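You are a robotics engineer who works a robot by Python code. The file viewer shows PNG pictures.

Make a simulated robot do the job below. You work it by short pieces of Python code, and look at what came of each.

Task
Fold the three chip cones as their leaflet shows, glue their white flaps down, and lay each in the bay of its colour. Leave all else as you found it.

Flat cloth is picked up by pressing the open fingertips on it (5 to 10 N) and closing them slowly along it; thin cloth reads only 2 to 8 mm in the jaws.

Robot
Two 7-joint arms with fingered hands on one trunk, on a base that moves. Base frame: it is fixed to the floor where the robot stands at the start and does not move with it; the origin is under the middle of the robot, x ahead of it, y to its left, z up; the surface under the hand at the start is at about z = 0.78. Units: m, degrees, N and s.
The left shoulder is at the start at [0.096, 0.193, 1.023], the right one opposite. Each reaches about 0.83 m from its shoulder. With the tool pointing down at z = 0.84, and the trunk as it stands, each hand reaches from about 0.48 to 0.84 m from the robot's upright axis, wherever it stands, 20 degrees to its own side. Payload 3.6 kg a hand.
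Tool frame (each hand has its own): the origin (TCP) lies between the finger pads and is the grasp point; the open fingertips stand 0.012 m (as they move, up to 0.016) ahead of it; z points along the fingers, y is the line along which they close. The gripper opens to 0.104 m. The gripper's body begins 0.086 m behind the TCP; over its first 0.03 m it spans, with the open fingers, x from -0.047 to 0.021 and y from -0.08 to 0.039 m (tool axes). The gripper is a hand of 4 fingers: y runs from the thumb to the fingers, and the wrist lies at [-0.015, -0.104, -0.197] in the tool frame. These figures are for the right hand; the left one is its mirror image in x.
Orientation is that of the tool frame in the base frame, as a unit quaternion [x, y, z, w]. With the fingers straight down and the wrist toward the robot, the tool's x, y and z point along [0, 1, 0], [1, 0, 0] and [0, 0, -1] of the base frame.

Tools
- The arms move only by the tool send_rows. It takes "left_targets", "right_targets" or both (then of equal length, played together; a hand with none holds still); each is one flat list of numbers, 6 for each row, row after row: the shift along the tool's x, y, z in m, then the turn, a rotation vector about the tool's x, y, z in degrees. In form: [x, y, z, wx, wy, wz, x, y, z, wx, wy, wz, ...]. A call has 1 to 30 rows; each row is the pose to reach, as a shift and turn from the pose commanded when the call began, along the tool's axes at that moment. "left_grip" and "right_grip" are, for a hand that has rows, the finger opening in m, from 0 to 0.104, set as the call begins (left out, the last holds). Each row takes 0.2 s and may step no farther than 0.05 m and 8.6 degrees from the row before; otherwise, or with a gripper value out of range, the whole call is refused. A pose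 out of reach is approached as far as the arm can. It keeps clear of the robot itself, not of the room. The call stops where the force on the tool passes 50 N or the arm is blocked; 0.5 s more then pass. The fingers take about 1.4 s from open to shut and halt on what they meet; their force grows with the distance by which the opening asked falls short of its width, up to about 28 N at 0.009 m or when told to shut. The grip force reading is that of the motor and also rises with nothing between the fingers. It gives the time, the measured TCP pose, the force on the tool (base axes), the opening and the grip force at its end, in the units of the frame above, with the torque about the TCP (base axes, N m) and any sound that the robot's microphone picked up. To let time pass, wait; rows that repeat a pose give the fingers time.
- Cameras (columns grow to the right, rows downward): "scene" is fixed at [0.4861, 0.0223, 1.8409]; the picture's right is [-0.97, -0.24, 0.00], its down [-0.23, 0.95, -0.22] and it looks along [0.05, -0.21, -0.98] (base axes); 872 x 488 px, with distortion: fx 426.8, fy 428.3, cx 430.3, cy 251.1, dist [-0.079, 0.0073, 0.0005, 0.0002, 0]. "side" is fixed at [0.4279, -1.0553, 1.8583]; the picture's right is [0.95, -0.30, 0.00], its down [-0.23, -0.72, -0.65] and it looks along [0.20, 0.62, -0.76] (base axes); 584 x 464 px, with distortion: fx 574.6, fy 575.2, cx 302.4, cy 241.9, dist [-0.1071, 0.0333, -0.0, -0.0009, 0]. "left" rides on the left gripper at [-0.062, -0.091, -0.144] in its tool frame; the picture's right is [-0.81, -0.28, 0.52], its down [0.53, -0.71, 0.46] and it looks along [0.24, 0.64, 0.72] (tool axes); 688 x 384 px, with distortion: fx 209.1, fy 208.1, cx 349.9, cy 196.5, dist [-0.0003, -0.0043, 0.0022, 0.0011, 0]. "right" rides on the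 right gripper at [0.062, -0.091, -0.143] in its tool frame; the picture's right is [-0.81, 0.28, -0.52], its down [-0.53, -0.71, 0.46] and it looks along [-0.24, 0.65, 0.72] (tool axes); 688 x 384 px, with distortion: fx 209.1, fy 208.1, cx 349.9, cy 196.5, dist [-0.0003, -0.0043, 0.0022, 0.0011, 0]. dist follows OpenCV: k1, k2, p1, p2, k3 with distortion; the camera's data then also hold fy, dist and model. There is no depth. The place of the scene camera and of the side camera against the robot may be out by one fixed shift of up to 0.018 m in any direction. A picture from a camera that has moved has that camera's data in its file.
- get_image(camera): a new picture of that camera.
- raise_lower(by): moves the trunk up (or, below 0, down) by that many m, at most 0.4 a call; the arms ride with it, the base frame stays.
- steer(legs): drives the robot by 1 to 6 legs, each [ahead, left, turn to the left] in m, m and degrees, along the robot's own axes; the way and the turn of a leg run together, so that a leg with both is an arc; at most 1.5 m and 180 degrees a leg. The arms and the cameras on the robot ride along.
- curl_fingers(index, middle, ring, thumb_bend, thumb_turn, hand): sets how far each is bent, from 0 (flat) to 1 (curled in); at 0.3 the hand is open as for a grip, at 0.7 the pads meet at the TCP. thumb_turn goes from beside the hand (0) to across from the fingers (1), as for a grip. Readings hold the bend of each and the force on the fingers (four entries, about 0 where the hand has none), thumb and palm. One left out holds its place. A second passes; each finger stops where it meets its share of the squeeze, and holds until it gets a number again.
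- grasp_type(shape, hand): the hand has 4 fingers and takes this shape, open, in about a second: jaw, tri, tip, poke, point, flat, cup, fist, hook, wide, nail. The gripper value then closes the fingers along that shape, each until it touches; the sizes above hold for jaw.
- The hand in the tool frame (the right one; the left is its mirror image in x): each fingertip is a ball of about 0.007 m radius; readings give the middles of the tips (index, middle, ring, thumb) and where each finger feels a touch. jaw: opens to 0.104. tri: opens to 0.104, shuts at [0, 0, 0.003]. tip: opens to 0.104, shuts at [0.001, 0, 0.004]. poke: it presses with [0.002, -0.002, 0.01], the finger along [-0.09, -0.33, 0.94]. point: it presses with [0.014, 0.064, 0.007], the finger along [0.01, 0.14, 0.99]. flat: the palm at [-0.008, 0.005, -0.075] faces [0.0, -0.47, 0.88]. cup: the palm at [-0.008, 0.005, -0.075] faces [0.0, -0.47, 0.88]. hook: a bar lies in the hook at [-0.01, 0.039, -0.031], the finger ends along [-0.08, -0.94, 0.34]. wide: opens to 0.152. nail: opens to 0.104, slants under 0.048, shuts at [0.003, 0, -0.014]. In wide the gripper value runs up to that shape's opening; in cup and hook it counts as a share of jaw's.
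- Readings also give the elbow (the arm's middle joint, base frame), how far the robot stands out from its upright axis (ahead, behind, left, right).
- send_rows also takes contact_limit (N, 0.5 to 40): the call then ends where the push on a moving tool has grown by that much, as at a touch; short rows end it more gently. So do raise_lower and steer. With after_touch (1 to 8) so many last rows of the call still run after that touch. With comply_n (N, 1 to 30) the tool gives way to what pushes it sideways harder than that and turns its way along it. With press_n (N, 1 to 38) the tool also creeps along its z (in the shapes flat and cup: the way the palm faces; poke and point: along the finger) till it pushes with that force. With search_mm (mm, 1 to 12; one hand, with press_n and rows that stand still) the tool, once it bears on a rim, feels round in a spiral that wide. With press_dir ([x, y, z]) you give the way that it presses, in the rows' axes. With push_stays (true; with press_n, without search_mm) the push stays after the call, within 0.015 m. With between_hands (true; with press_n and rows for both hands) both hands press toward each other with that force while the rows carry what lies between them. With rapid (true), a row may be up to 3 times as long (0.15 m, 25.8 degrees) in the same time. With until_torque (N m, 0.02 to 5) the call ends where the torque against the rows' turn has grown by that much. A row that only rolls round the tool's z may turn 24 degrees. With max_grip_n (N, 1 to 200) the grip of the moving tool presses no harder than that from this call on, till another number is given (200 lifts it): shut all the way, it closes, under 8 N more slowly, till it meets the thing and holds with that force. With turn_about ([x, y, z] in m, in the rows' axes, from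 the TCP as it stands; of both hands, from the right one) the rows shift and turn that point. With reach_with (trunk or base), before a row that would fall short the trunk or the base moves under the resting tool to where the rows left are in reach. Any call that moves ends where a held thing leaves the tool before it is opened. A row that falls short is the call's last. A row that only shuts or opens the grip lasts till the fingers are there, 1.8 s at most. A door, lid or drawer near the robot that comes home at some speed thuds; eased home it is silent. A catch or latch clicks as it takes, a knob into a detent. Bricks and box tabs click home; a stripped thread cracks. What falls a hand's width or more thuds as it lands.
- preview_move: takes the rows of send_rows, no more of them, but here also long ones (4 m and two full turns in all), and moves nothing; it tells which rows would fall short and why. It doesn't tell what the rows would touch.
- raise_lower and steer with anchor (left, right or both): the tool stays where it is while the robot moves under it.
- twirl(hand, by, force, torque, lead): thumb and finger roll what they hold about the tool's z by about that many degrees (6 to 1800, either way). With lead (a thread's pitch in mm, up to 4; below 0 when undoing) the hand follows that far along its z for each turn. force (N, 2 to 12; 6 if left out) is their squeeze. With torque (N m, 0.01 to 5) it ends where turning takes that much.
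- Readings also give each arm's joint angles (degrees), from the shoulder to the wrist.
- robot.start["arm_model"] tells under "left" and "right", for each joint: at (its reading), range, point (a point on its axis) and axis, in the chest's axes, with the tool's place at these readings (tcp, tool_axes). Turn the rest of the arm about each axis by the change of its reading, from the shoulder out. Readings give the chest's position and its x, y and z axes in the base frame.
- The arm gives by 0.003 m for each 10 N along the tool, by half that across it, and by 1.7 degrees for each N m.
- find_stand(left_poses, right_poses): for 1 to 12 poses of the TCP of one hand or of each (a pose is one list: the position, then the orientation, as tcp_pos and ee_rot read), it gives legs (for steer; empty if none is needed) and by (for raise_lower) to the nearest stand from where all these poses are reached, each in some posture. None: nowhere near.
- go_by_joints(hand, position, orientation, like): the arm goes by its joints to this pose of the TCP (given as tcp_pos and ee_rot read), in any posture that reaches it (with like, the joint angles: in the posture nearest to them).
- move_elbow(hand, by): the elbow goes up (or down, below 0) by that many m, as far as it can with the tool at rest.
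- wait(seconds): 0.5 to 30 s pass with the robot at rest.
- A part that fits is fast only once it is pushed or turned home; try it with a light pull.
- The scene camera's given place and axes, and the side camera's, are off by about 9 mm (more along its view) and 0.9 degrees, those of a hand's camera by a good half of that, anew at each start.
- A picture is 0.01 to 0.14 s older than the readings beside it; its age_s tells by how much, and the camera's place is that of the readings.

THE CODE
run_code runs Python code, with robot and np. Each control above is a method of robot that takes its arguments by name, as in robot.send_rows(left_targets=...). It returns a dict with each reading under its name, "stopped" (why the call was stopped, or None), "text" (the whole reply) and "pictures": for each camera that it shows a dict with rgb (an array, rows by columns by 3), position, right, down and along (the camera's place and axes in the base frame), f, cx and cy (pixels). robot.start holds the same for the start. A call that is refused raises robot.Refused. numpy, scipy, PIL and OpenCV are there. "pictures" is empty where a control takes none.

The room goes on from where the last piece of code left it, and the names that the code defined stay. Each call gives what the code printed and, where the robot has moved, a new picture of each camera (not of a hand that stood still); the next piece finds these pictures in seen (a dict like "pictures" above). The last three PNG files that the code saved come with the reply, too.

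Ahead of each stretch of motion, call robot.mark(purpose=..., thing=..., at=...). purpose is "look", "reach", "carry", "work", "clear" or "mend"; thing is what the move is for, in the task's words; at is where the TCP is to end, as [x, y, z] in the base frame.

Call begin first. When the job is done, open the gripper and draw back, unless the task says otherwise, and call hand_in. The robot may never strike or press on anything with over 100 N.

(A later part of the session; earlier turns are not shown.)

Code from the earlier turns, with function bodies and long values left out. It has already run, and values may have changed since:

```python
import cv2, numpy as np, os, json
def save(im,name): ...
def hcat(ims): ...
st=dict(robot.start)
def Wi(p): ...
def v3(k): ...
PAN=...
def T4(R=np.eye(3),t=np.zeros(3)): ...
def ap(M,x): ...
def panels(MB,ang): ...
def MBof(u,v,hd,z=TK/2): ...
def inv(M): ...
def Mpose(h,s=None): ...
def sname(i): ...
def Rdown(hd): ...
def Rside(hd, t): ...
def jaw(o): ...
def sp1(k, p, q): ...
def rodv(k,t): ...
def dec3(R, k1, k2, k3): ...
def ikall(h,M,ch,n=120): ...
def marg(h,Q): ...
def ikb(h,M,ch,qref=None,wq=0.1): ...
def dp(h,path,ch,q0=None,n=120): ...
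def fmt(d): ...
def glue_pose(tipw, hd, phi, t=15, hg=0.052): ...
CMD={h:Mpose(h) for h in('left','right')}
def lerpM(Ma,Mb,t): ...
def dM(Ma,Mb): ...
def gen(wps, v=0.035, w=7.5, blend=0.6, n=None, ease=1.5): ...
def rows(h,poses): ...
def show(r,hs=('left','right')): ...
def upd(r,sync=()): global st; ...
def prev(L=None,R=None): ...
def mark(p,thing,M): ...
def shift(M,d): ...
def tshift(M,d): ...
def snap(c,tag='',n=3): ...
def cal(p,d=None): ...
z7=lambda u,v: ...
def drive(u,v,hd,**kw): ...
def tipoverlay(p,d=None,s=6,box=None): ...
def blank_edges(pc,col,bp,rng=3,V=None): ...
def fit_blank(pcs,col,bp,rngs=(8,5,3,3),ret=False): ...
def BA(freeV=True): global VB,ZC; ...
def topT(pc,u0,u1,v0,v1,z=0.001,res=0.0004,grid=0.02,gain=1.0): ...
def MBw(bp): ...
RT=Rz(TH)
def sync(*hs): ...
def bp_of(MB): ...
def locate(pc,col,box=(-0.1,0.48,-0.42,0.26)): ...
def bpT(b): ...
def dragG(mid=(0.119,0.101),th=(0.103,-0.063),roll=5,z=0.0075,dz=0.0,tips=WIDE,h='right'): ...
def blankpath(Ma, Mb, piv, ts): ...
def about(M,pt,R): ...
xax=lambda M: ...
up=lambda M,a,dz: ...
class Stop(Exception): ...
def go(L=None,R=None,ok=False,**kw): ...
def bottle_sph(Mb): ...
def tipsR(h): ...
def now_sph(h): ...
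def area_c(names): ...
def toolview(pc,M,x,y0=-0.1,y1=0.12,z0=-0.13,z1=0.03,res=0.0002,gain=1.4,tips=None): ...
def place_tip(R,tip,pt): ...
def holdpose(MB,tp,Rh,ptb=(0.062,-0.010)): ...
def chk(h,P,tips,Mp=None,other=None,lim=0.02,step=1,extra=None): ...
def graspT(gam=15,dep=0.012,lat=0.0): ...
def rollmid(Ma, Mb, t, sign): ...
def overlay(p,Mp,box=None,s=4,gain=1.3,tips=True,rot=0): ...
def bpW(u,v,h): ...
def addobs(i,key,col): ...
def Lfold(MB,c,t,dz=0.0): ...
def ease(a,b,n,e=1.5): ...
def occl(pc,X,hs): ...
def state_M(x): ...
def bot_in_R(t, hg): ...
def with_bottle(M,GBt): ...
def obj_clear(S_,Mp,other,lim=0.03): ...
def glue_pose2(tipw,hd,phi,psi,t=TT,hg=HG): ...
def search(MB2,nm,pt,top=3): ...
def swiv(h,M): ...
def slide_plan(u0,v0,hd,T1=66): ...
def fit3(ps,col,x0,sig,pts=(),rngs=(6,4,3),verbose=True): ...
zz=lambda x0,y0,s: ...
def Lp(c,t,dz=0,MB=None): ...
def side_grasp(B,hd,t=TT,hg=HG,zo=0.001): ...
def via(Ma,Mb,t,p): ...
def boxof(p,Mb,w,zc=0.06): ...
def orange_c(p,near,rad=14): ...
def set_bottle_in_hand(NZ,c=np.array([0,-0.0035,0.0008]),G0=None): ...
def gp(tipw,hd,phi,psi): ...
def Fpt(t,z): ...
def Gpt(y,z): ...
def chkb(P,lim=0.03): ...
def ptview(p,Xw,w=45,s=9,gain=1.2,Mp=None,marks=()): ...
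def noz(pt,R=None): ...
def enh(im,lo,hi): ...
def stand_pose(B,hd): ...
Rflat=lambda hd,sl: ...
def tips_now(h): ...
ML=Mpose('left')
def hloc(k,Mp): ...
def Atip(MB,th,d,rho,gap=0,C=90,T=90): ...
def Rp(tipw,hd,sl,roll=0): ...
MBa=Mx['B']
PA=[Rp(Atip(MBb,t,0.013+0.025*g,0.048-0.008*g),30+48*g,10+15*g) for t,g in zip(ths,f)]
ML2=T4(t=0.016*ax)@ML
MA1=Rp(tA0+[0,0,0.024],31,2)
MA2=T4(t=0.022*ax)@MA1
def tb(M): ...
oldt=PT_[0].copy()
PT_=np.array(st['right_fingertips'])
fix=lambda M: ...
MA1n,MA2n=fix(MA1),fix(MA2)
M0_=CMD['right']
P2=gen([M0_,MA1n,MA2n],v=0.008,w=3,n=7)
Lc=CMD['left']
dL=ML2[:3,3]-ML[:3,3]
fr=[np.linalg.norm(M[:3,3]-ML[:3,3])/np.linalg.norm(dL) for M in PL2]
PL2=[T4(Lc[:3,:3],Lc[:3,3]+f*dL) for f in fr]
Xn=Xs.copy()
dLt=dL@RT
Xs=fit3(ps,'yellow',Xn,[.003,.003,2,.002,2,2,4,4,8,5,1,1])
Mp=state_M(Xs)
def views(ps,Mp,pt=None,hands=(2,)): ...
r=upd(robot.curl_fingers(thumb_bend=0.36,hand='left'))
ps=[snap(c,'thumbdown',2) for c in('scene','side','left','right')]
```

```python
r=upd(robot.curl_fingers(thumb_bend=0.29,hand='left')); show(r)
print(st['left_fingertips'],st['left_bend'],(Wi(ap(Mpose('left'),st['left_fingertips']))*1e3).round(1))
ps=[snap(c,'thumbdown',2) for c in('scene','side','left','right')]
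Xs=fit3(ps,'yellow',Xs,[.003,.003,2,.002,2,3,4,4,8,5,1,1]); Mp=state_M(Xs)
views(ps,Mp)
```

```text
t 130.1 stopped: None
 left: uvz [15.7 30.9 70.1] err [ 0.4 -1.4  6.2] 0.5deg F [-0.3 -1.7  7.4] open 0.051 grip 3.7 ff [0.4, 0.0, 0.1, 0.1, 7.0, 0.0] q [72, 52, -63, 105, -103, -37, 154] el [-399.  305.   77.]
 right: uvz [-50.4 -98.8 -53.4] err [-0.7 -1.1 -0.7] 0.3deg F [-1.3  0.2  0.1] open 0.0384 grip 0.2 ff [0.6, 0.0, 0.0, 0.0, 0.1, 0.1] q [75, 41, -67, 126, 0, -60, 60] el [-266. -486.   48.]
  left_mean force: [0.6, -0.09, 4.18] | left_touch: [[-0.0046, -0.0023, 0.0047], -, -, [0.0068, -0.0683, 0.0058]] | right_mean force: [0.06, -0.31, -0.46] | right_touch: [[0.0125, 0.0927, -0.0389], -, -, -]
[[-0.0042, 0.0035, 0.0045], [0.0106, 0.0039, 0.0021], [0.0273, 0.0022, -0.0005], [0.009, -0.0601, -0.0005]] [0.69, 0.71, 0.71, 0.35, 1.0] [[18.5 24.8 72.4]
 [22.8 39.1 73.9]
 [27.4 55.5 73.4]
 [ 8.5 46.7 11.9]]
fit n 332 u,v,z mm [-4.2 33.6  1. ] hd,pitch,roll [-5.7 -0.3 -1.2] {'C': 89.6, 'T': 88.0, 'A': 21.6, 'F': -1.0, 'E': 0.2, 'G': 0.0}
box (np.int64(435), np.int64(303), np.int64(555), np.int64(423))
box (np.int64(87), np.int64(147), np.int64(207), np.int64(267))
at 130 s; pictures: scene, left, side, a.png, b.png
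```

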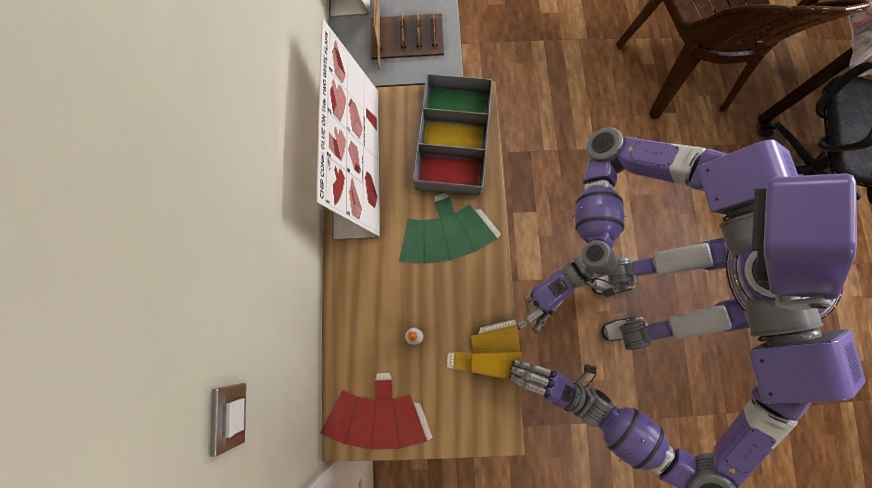

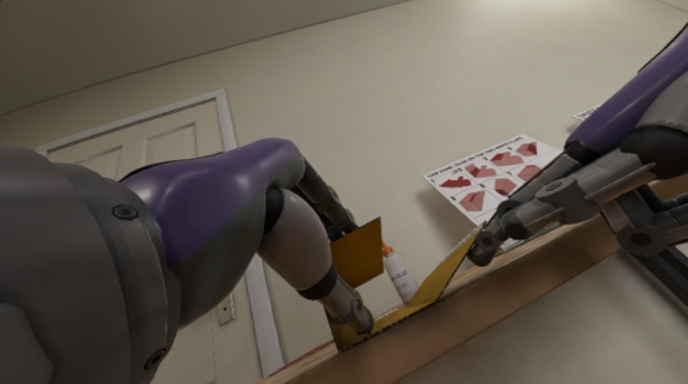

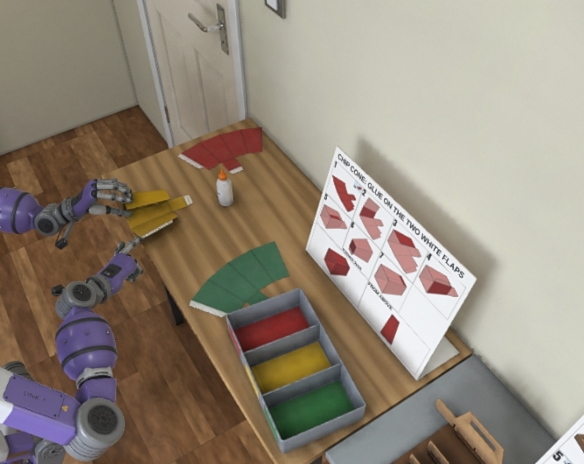

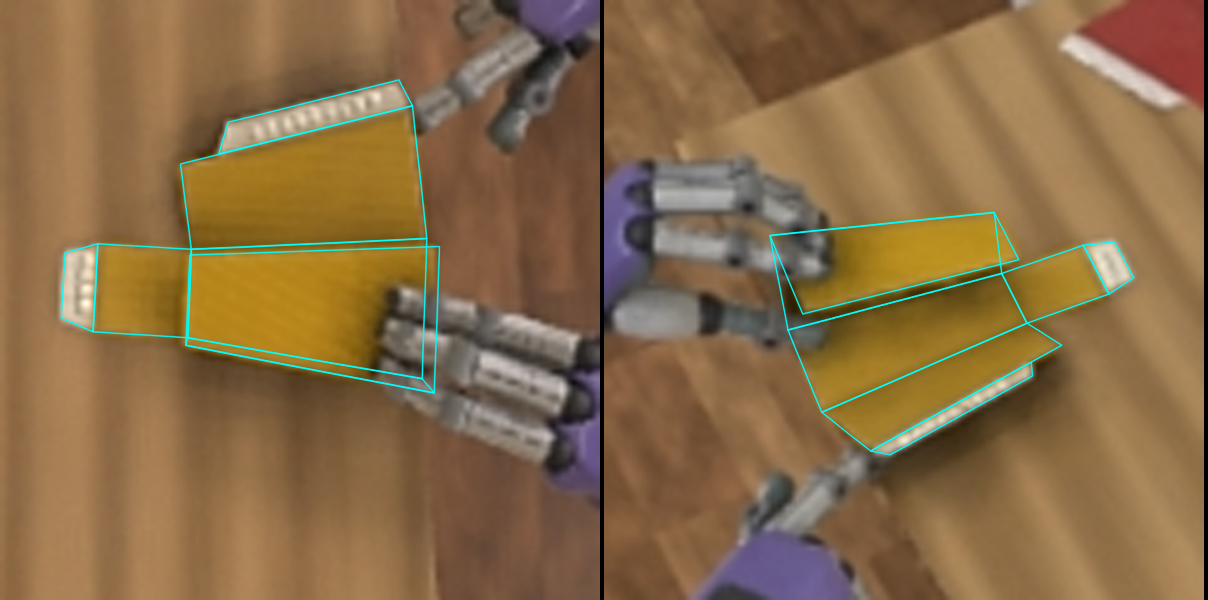

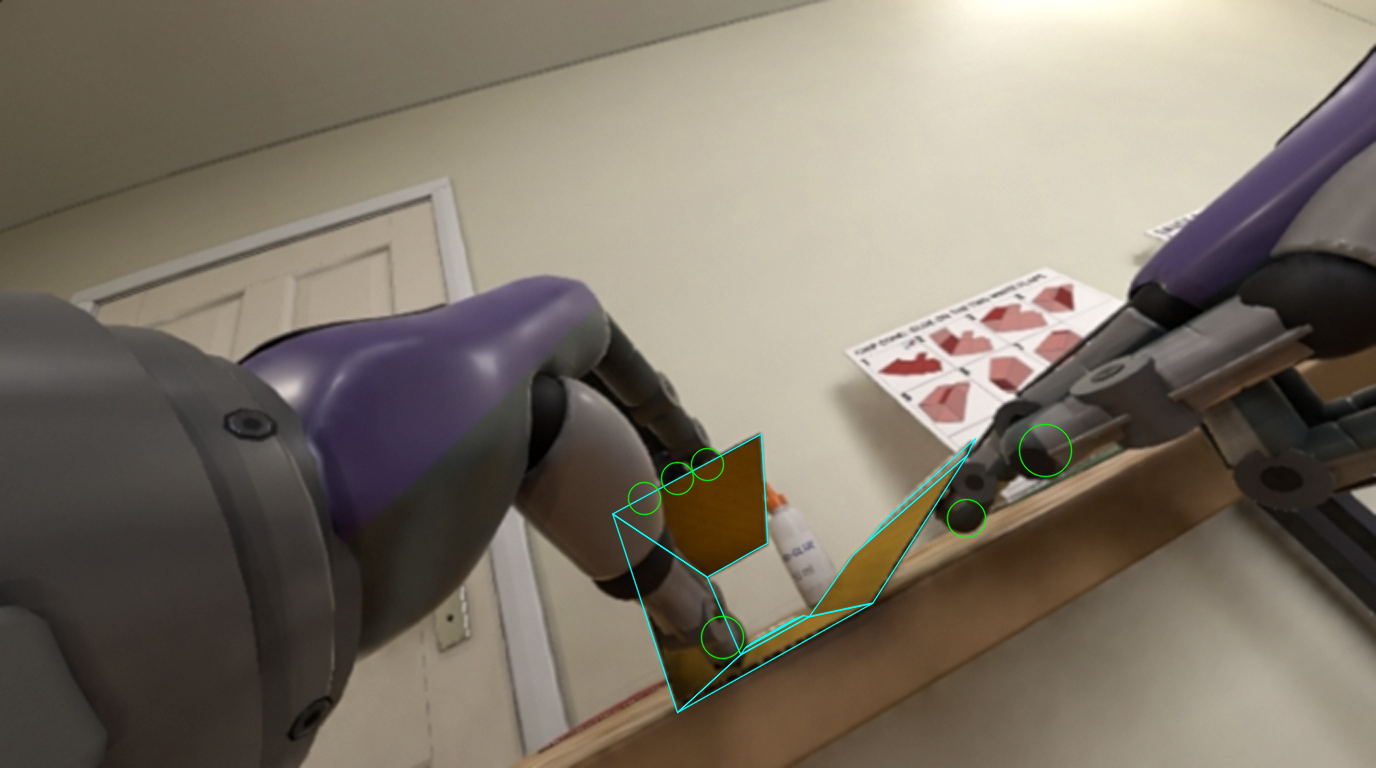

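```python
def MBflat(X): return MBof(X[0],X[1],X[2],0.001)
MB=MBflat(Xs); sync('right')
tip=ap(CMD['right'],PT_[0]); q=ap(inv(MB),tip); print(q*1e3)
R0=CMD['right'][:3,:3]
def sweepA(MB,th0=22,th1=88,n=13,hd=(30,78),sl=(10,25),d=(0.010,0.034),rho=(0.047,0.042)):
    out=[]
    for t in ease(0,1,n):
        th=th0+(th1-th0)*t; gap=0.004*(1-t)
        out.append(Rp(Atip(MB,th,d[0]+(d[1]-d[0])*t,rho[0]+(rho[1]-rho[0])*t,gap),hd[0]+(hd[1]-hd[0])*t,sl[0]+(sl[1]-sl[0])*t))
    return out
PA=sweepA(MB,d=(0.017,0.036))
print(dM(CMD['right'],PA[0])); print([ (Wi(ap(M,PT_[0]))*1e3).round(1).tolist() for M in [CMD['right']]+PA])
chk('right',PA,PT_,other=now_sph('left'))
# continuation: F fold
Mq=panels(MB,dict(C=90,T=90,A=90))
for th in(0,30,60,90):
    Mq=panels(MB,dict(C=90,T=90,A=90,F=th)); print(th,(Wi(hloc('F',Mq)(0.050,0.009,-0.0085))*1e3).round(1))
print((Wi(ap(Mq['F'],[v3(k) for k in PAN['F']]))*1e3).round(1)); print((Wi(ap(Mq['T'],[v3(k) for k in PAN['T']]))*1e3).round(1))
```

```text
[ 19.8499 -81.3145  10.7025]
(np.float64(0.00950611087265927), np.float64(8.72232834219412))
[[7.4, -49.2, 11.7], [15.5, -47.0, 8.6], [17.1, -45.5, 13.4], [18.6, -43.5, 18.0], [20.2, -41.0, 22.2], [21.8, -38.2, 26.2], [23.4, -35.0, 29.8], [25.0, -31.4, 33.0], [26.5, -27.6, 35.8], [28.1, -23.6, 38.1], [29.7, -19.4, 40.1], [31.3, -15.0, 41.5], [32.8, -10.6, 42.5], [33.4, -9.1, 42.7]]
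right 13 rows margin 19 maxstep 9 (array([ 82.,  40., -67., 125.,  15., -67.,  55.]), array([101.,  30., -57.,  84.,  83., -70., -27.]))
    table:2(idx7@0)
0 [50.7 -7.6 67.6]
30 [51.3 -1.9 70.6]
60 [51.3  4.5 70.4]
90 [50.6  9.9 67.1]
[[ 3.3 15.1 68.7]
 [85.2 15.6 50.9]
 [93.1  1.3 49.2]
 [-0.1  0.8 69.5]]
[[  6.   65.3  66.3]
 [115.4  41.9  43.5]
 [111.2   1.1  42.6]
 [ -1.    0.8  64.9]]
at 130 s; pictures: none, as the robot has not moved
```

```python
def sweepA(MB,M0,th0=22,th1=88,n=13,hd=(30,78),sl=(10,25),d=(0.010,0.034),rho=(0.047,0.042)):
    f=lambda t: Rp(Atip(MB,th0+(th1-th0)*t,d[0]+(d[1]-d[0])*t,rho[0]+(rho[1]-rho[0])*t,0.002*(1-t)),hd[0]+(hd[1]-hd[0])*t,sl[0]+(sl[1]-sl[0])*t)
    e=inv(f(0))@M0
    return [f(t)@lerpM(e,np.eye(4),min(1,t*2.5)) for t in ease(0,1,n)]
PA=sweepA(MB,CMD['right'],d=(0.012,0.036))
print([ (Wi(ap(M,PT_[0]))*1e3).round(1).tolist() for M in [CMD['right']]+PA])
chk('right',PA,PT_,other=now_sph('left'))
mark('work','yellow chip cone: fold side up',PA[-1])
r=go(R=PA)
print((Wi(ap(Mpose('right'),st['right_fingertips']))*1e3).round(1)[0], st['left_finger forces'],st['left_wrist_force'])
ps=[snap(c,'A88',2) for c in('scene','side','left','right')]
Xn=Xs.copy(); Xn[8]=88
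Xs=fit3(ps,'yellow',Xn,[.003,.003,2,.002,2,3,4,4,8,5,1,1]); Mp=state_M(Xs)
views(ps,Mp,hands=(2,3))
```

```text
[[7.4, -49.2, 11.7], [8.4, -48.6, 13.1], [11.2, -46.5, 17.2], [13.8, -43.8, 20.9], [16.3, -40.8, 24.3], [18.6, -37.4, 27.3], [20.7, -34.1, 30.4], [22.7, -30.7, 33.5], [24.7, -27.0, 36.1], [26.7, -23.1, 38.4], [28.7, -19.0, 40.2], [30.7, -14.8, 41.5], [32.7, -10.5, 42.5], [33.4, -9.1, 42.7]]
right 13 rows margin 19 maxstep 11 (array([ 76.,  42., -67., 125.,   3., -59.,  59.]), array([100.,  29., -53.,  84.,  81., -72., -27.]))
    table:6(idx7@0)
t 133.7 stopped: None
 right: uvz [  27.  -106.1   13.3] err [ 1.  -1.7  0.7] 0.3deg F [ 0.9 -0.1  0.6] open 0.0391 grip 0.2 ff [0.6, 0.0, 0.0, 0.0, 0.1, 0.0] q [111, 34, -72, 84, 93, -61, -27] el [-174. -436.  173.]
  left_touch: [[-0.0052, -0.0018, 0.0049], -, -, [0.0071, -0.0672, 0.0059]] | right_touch: [[0.0168, 0.1047, -0.023], -, -, -] | right joints allow a turn about the tool's z of: [190.0, -70.0]
[ 34.7 -10.9  42.9] [0.2, 0.0, 0.1, 0.0, 7.4, 0.0] [0.5, 0.6, 8.0]
fit n 264 u,v,z mm [-3.7 32.7  0.1] hd,pitch,roll [-2.9 -1.  -0.6] {'C': 89.4, 'T': 87.1, 'A': 87.0, 'F': 2.4, 'E': 0.1, 'G': 0.0}
box (np.int64(435), np.int64(304), np.int64(555), np.int64(424))
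box (np.int64(86), np.int64(146), np.int64(206), np.int64(266))
at 134 s; pictures: scene, right, side, a.png, b.png, c.png
```

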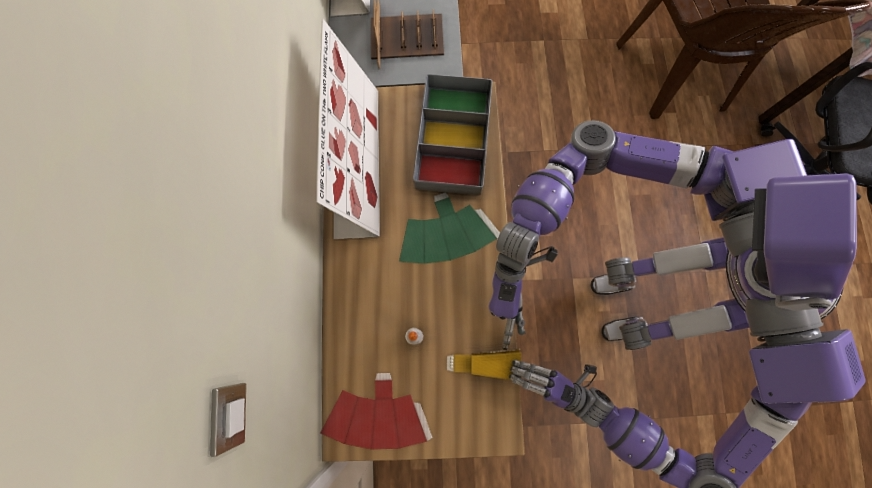

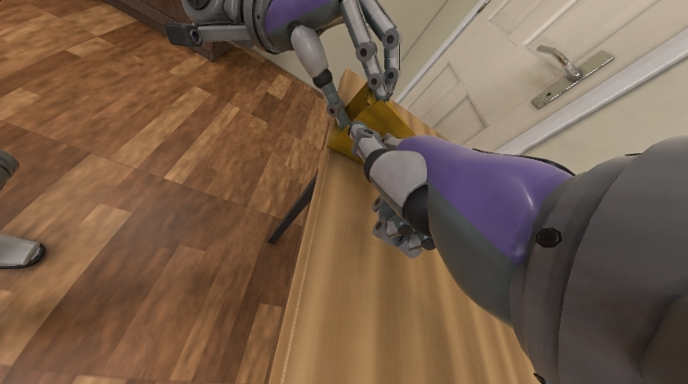

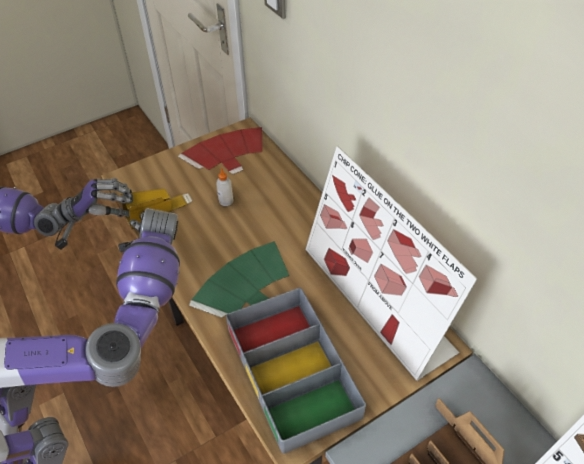

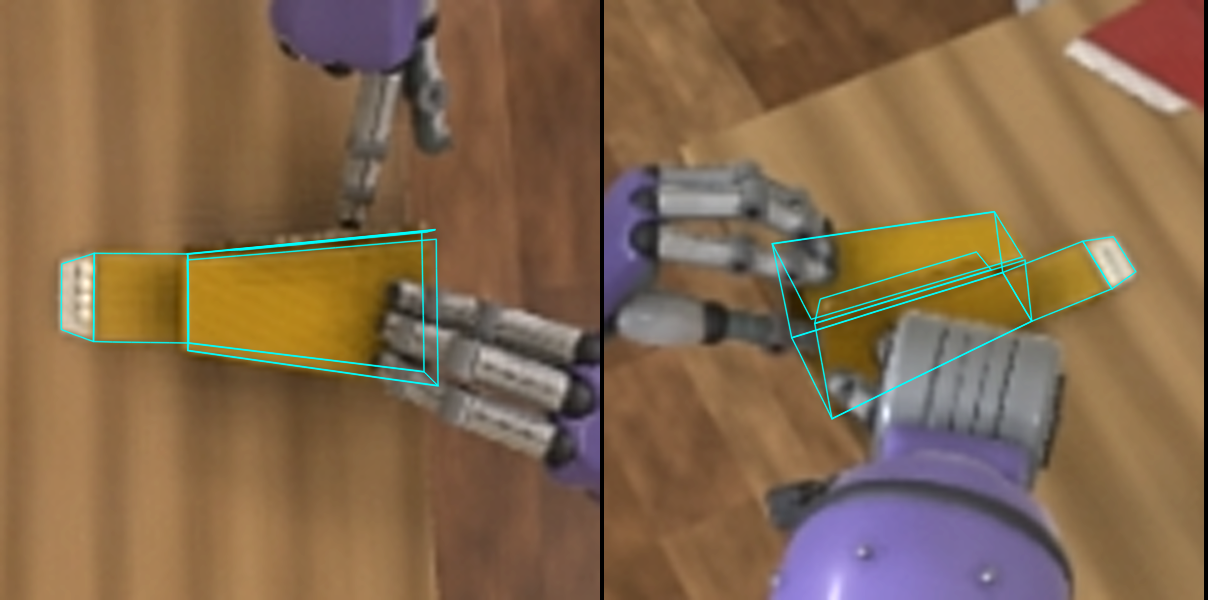

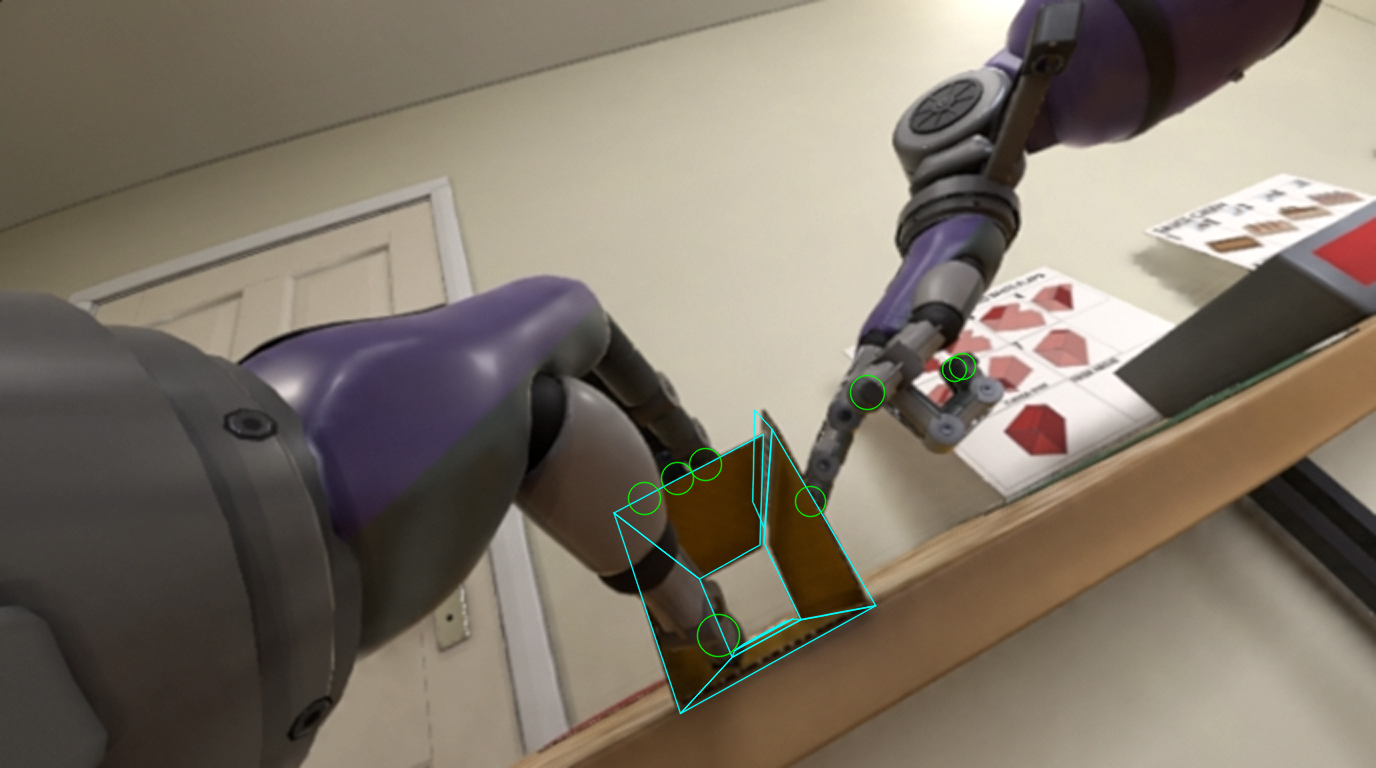

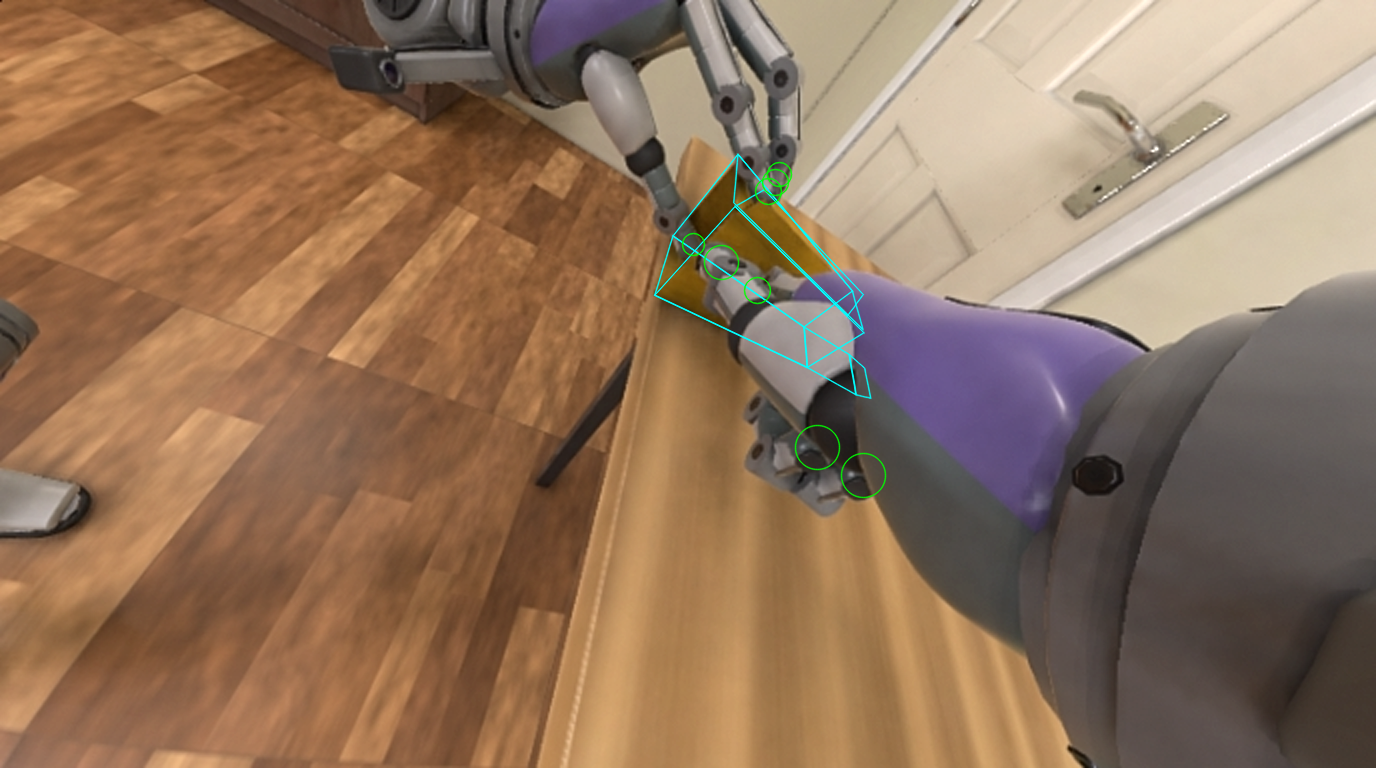

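```python
MB=MBflat(Xs); sync('right')
def Ftip(MB,th,s=0.045,rho=0.009,n=-0.0085,A=90): return hloc('F',panels(MB,dict(C=90,T=90,A=A,F=th)))(s,rho,n)
MF0=Rp(Ftip(MB,0,A=78),84,27)
P=gen([CMD['right'],MF0],v=0.009,w=3)
print([ (Wi(ap(M,PT_[0]))*1e3).round(1).tolist() for M in [CMD['right']]+P])
chk('right',P,PT_,other=now_sph('left'))
mark('reach','yellow chip cone: long white flap',P[-1])
r=go(R=P)
print((Wi(ap(Mpose('right'),st['right_fingertips']))*1e3).round(1)[0], st['left_finger forces'],st['left_wrist_force'])
ps=[snap(c,'A78',2) for c in('scene','side','left','right')]
Xn=Xs.copy(); Xn[8]=79
Xs=fit3(ps,'yellow',Xn,[.003,.003,2,.002,2,3,4,4,8,5,1,1]); Mp=state_M(Xs)
views(ps,Mp,hands=(2,))
```

```text
[[34.3, -10.9, 43.9], [35.4, -11.5, 45.5], [38.5, -13.4, 50.1], [41.7, -15.3, 54.7], [44.8, -17.2, 59.3], [48.0, -19.2, 63.9], [49.0, -19.9, 65.4]]
right 6 rows margin 47 maxstep 3 (array([112.,  34., -73.,  83.,  95., -60., -28.]), array([117.,  30., -74.,  72., 101., -68., -40.]))
    
t 135.3 stopped: None
 right: uvz [  50.8 -115.2   38.8] err [-0.7  1.2  0.1] 0.5deg F [-0.5 -0.4 -0.9] open 0.0391 grip 0.6 ff [0.3, 0.1, 0.1, 0.0, 0.1, 0.1] q [115, 29, -70, 73, 98, -69, -38] el [-159. -415.  190.]
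  left_touch: [[-0.0045, -0.0018, 0.0047], -, -, [0.0072, -0.0676, 0.0057]] | right_touch: [[0.0165, 0.1037, -0.0232], -, -, -] | right joints allow a turn about the tool's z of: [180.0, -40.0]
[ 49.3 -18.5  64. ] [0.5, 0.0, 0.0, 0.1, 7.1, 0.1] [1.1, -0.3, 8.3]
fit n 213 u,v,z mm [-3.8 34.2 -0.4] hd,pitch,roll [-3.4 -1.  -0.3] {'C': 89.8, 'T': 87.2, 'A': 77.9, 'F': 2.4, 'E': -0.0, 'G': 0.0}
box (np.int64(435), np.int64(304), np.int64(555), np.int64(424))
box (np.int64(86), np.int64(146), np.int64(206), np.int64(266))
at 135 s; pictures: scene, right, side, a.png, b.png
```

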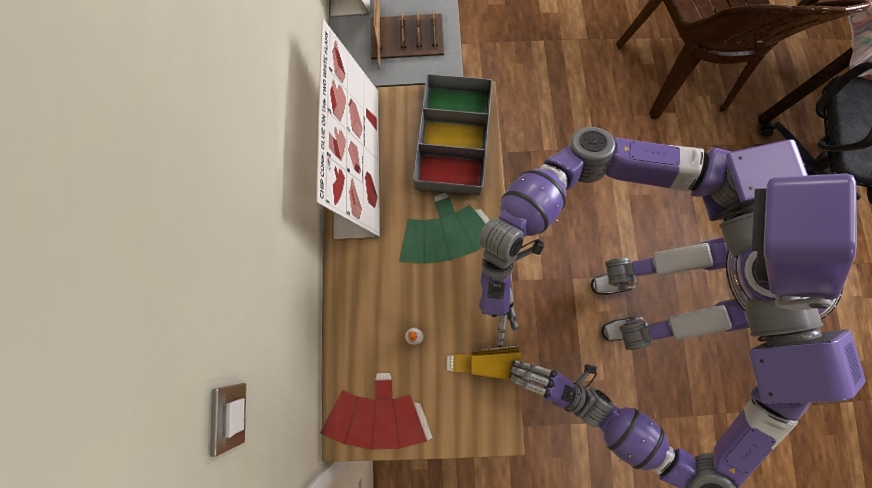

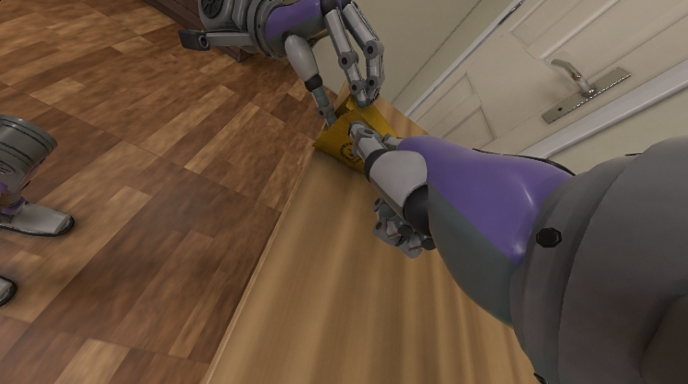

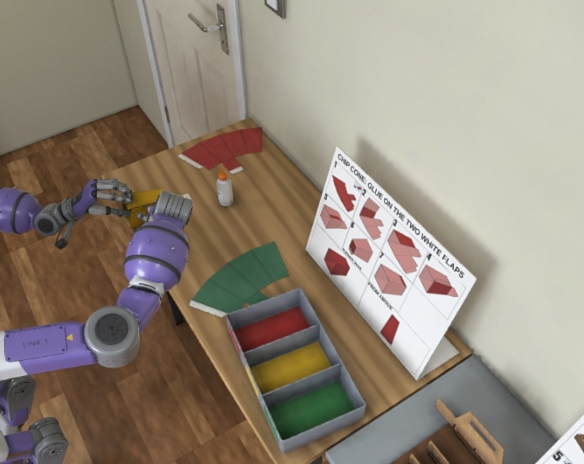

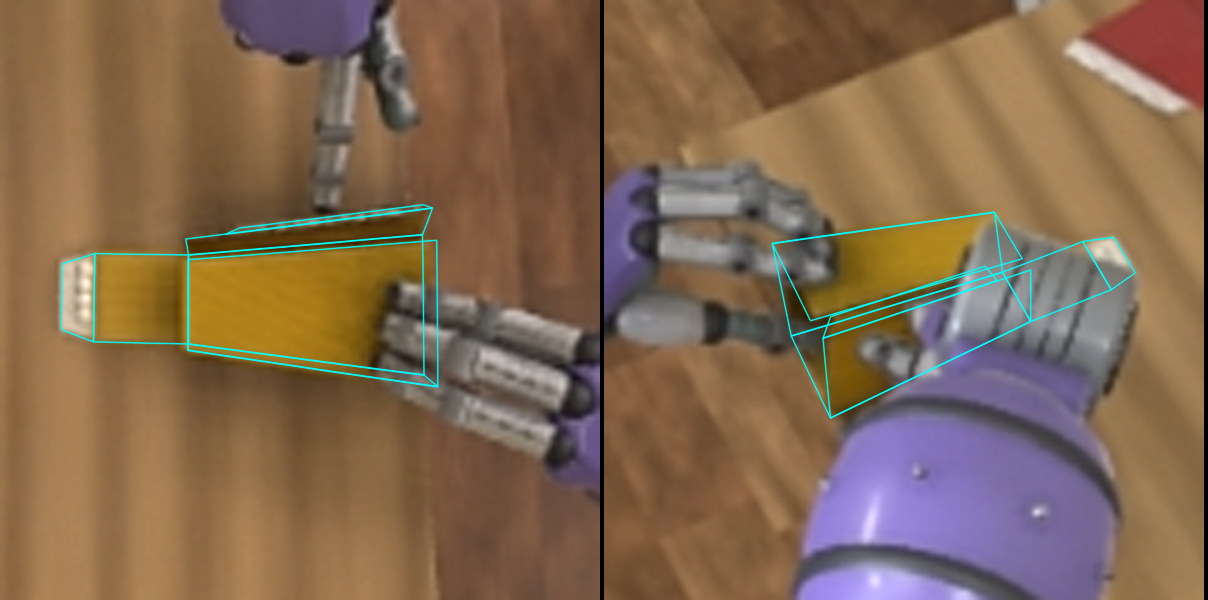

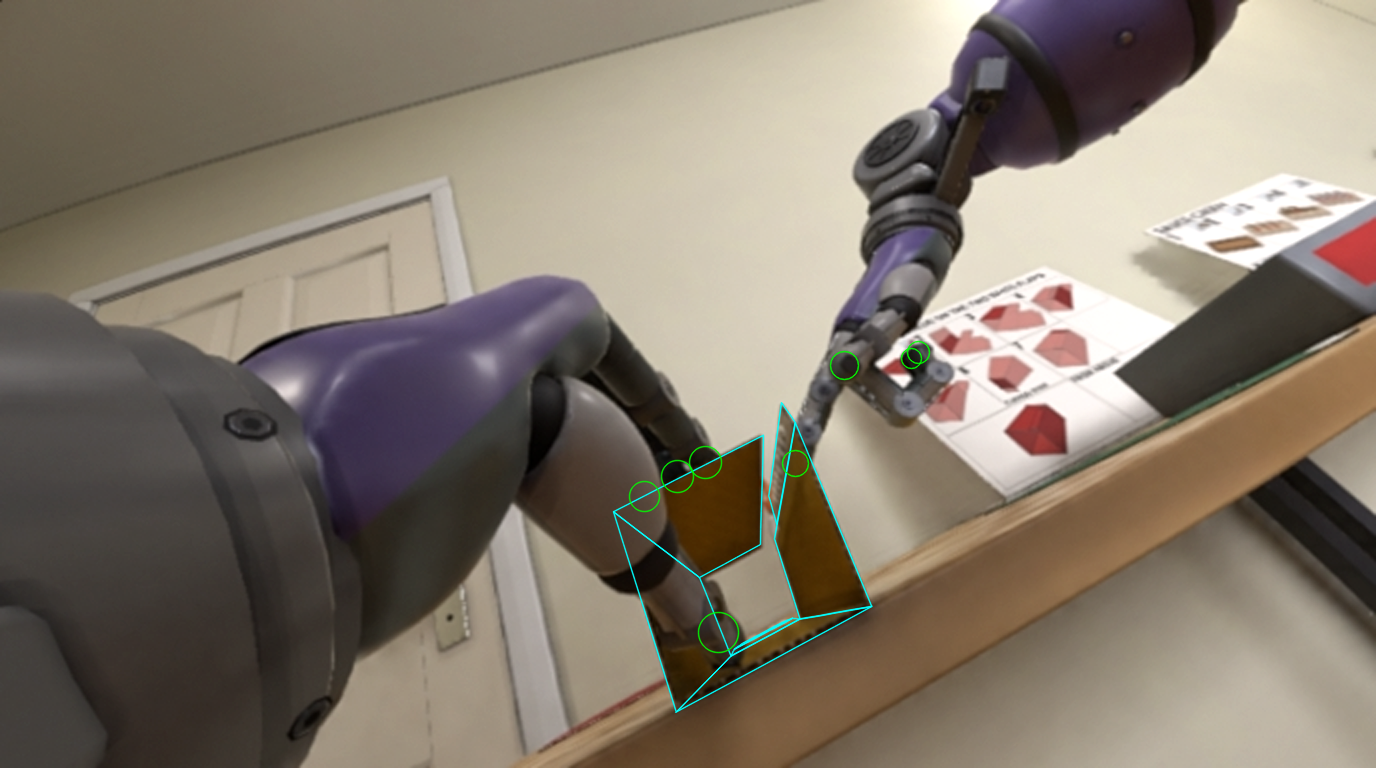

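```python
mark('reach','yellow chip cone: top panel',CMD['left'])
r=upd(robot.curl_fingers(thumb_bend=0.85,hand='left')); show(r)
print(st['left_fingertips'],st['left_bend'],(Wi(ap(Mpose('left'),st['left_fingertips']))*1e3).round(1))
ps=[snap(c,'repinch',2) for c in('scene','side','left','right')]
Xs=fit3(ps,'yellow',Xs,[.004,.004,3,.002,2,3,4,4,8,5,1,1]); Mp=state_M(Xs)
views(ps,Mp,hands=(2,))
```

```text
t 136.2 stopped: None
 left: uvz [16.1 30.  64.4] err [ 0.7 -2.3  0.5] 0.3deg F [-0.3 -0.3  0.1] open 0.0454 grip 0.1 ff [0.3, 0.0, 0.2, 0.0, 0.1, 0.1] q [72, 52, -63, 105, -103, -37, 154] el [-400.  301.   74.]
 right: uvz [  51.2 -115.1   38.7] err [-0.4  1.3  0. ] 0.4deg F [-0.6 -0.9 -0.7] open 0.0391 grip 0.1 ff [0.3, 0.0, 0.1, 0.0, 0.0, 0.0] q [115, 29, -70, 73, 98, -69, -38] el [-159. -415.  190.]
  left_mean force: [0.03, -0.06, 2.81] | left_touch: [[-0.0041, -0.0015, 0.0059], -, -, -] | right_mean force: [-0.03, -0.29, -0.23]
[[-0.0032, 0.0041, 0.0041], [0.0106, 0.0039, 0.0021], [0.0273, 0.0022, -0.0005], [0.0074, -0.0554, 0.0012]] [0.69, 0.71, 0.71, 0.35, 1.0] [[19.1 24.9 67.4]
 [23.2 38.1 68.1]
 [27.8 54.5 67.6]
 [ 9.9 43.3 10.4]]
fit n 181 u,v,z mm [-3.1 35.3 -1.8] hd,pitch,roll [-3.  -1.3  1. ] {'C': 90.1, 'T': 89.1, 'A': 78.0, 'F': 2.3, 'E': 0.1, 'G': -0.0}
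box (np.int64(435), np.int64(304), np.int64(555), np.int64(424))
box (np.int64(86), np.int64(146), np.int64(206), np.int64(266))
at 136 s; pictures: scene, left, side, a.png, b.png
```

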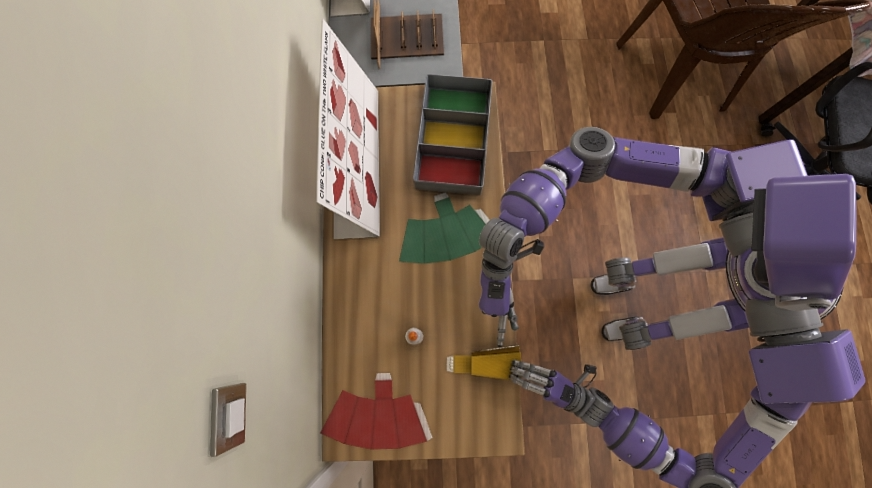

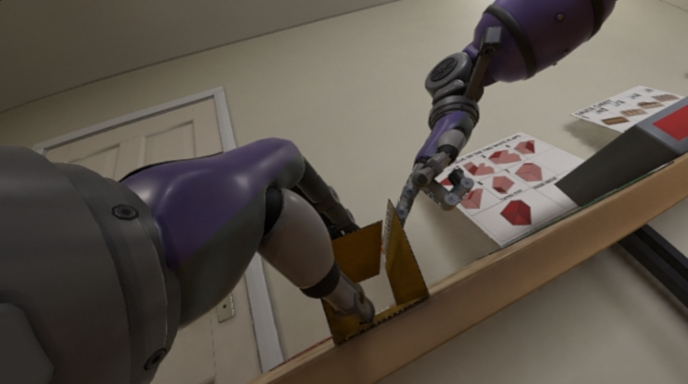

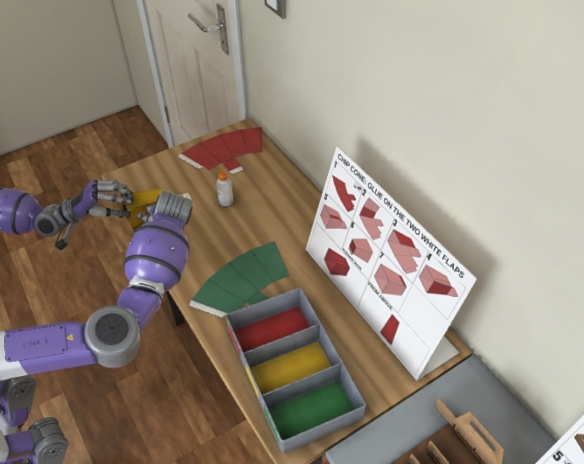

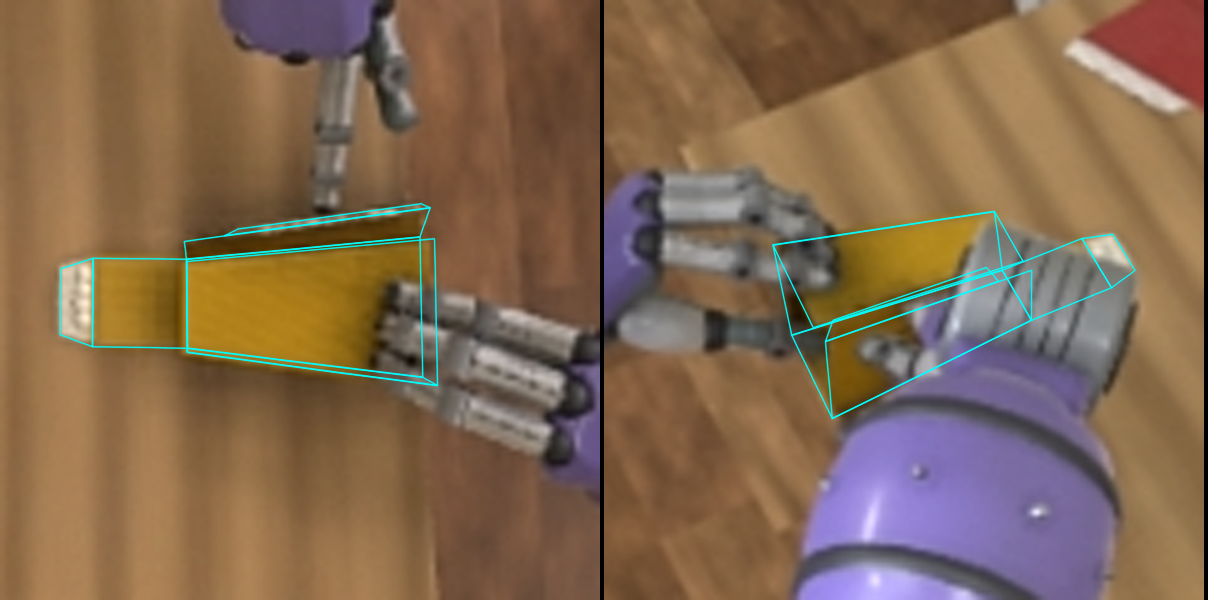

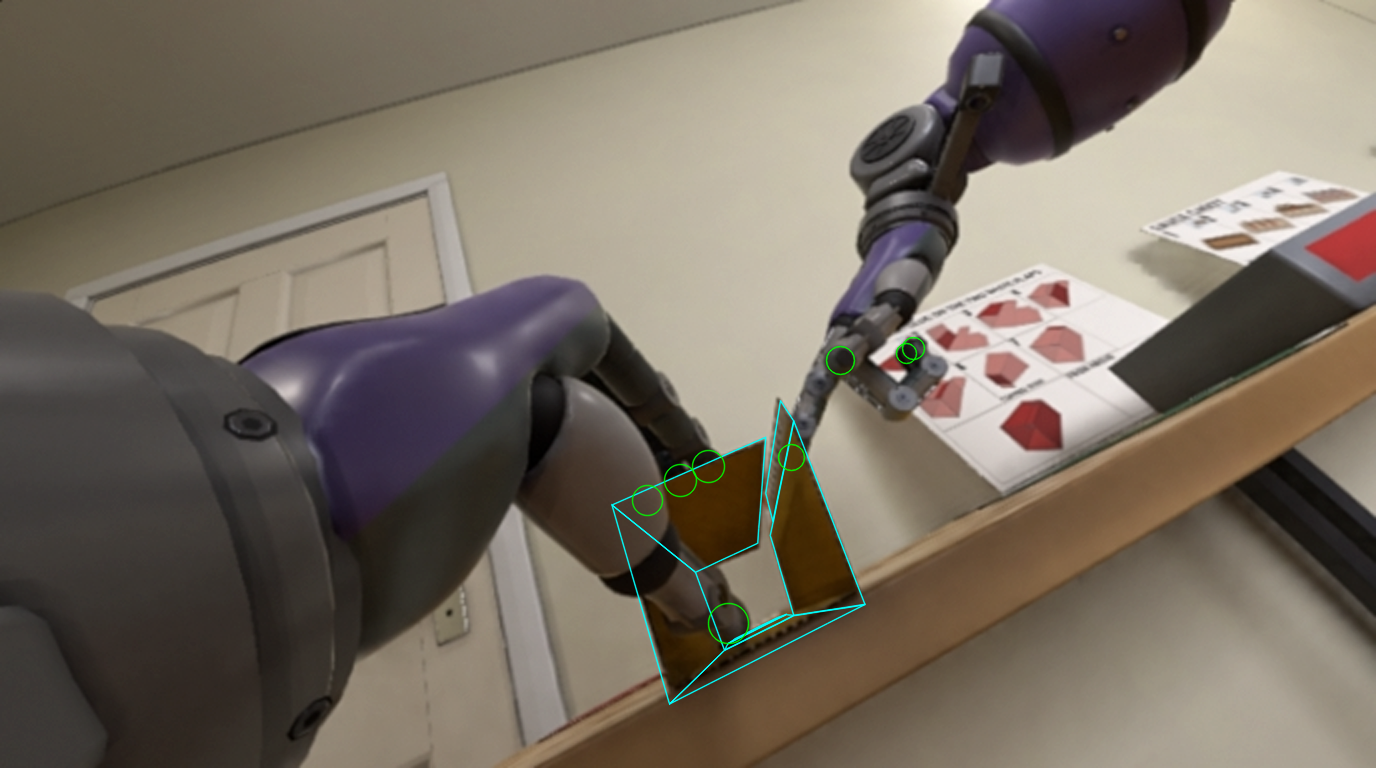

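```python
r=upd(robot.curl_fingers(thumb_bend=0.85,hand='left')); show(r)
print(st['left_fingertips'],st['left_bend'],(Wi(ap(Mpose('left'),st['left_fingertips']))*1e3).round(1))
ps=[snap(c,'repinch',2) for c in('scene','side','left','right')]
Xn=Xs.copy(); Xn[3:6]=[0.001,0,0]
Xs=fit3(ps,'yellow',Xn,[.004,.004,3,.001,1,2,4,4,8,5,1,1]); Mp=state_M(Xs)
views(ps,Mp,hands=(2,))
```

```text
t 137.5 stopped: None
 left: uvz [16.1 30.1 64.7] err [ 0.8 -2.2  0.8] 0.2deg F [1.3 0.5 0.3] open 0.0 grip 8.9 ff [4.9, 3.6, 0.7, 0.1, 8.4, 0.1] q [72, 52, -63, 105, -104, -37, 154] el [-400.  301.   74.]
 right: uvz [  51.1 -115.1   38.6] err [-0.5  1.4 -0.1] 0.3deg F [-0.2 -0.9  0.1] open 0.0395 grip 0.1 ff [0.3, 0.0, 0.0, 0.0, 0.1, 0.1] q [115, 29, -70, 73, 98, -69, -38] el [-159. -415.  190.]
  left_mean force: [-0.01, 0.12, 0.5] | left_touch: [[-0.0038, 0.0084, 0.0056], [0.0085, 0.0058, 0.0066], [0.0259, -0.0019, 0.0001], [-0.002, 0.0072, -0.0029]] | right_mean force: [0.06, -0.11, -0.03]
[[-0.0039, 0.0104, 0.0066], [0.0108, 0.0081, 0.0033], [0.0279, 0.0043, 0.0002], [-0.0037, 0.0053, -0.0056]] [0.62, 0.7, 0.71, 0.68, 1.0] [[22.2 22.5 73.2]
 [25.1 37.4 72.3]
 [29.1 54.6 69.9]
 [10.5 28.4 71. ]]
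fit n 121 u,v,z mm [-6.5 39.5  0.9] hd,pitch,roll [-4.3  0.1  0.5] {'C': 93.5, 'T': 89.1, 'A': 74.9, 'F': 1.8, 'E': 0.1, 'G': -0.0}
box (np.int64(436), np.int64(306), np.int64(556), np.int64(426))
box (np.int64(85), np.int64(146), np.int64(205), np.int64(266))
at 138 s; pictures: scene, left, side, a.png, b.png
```

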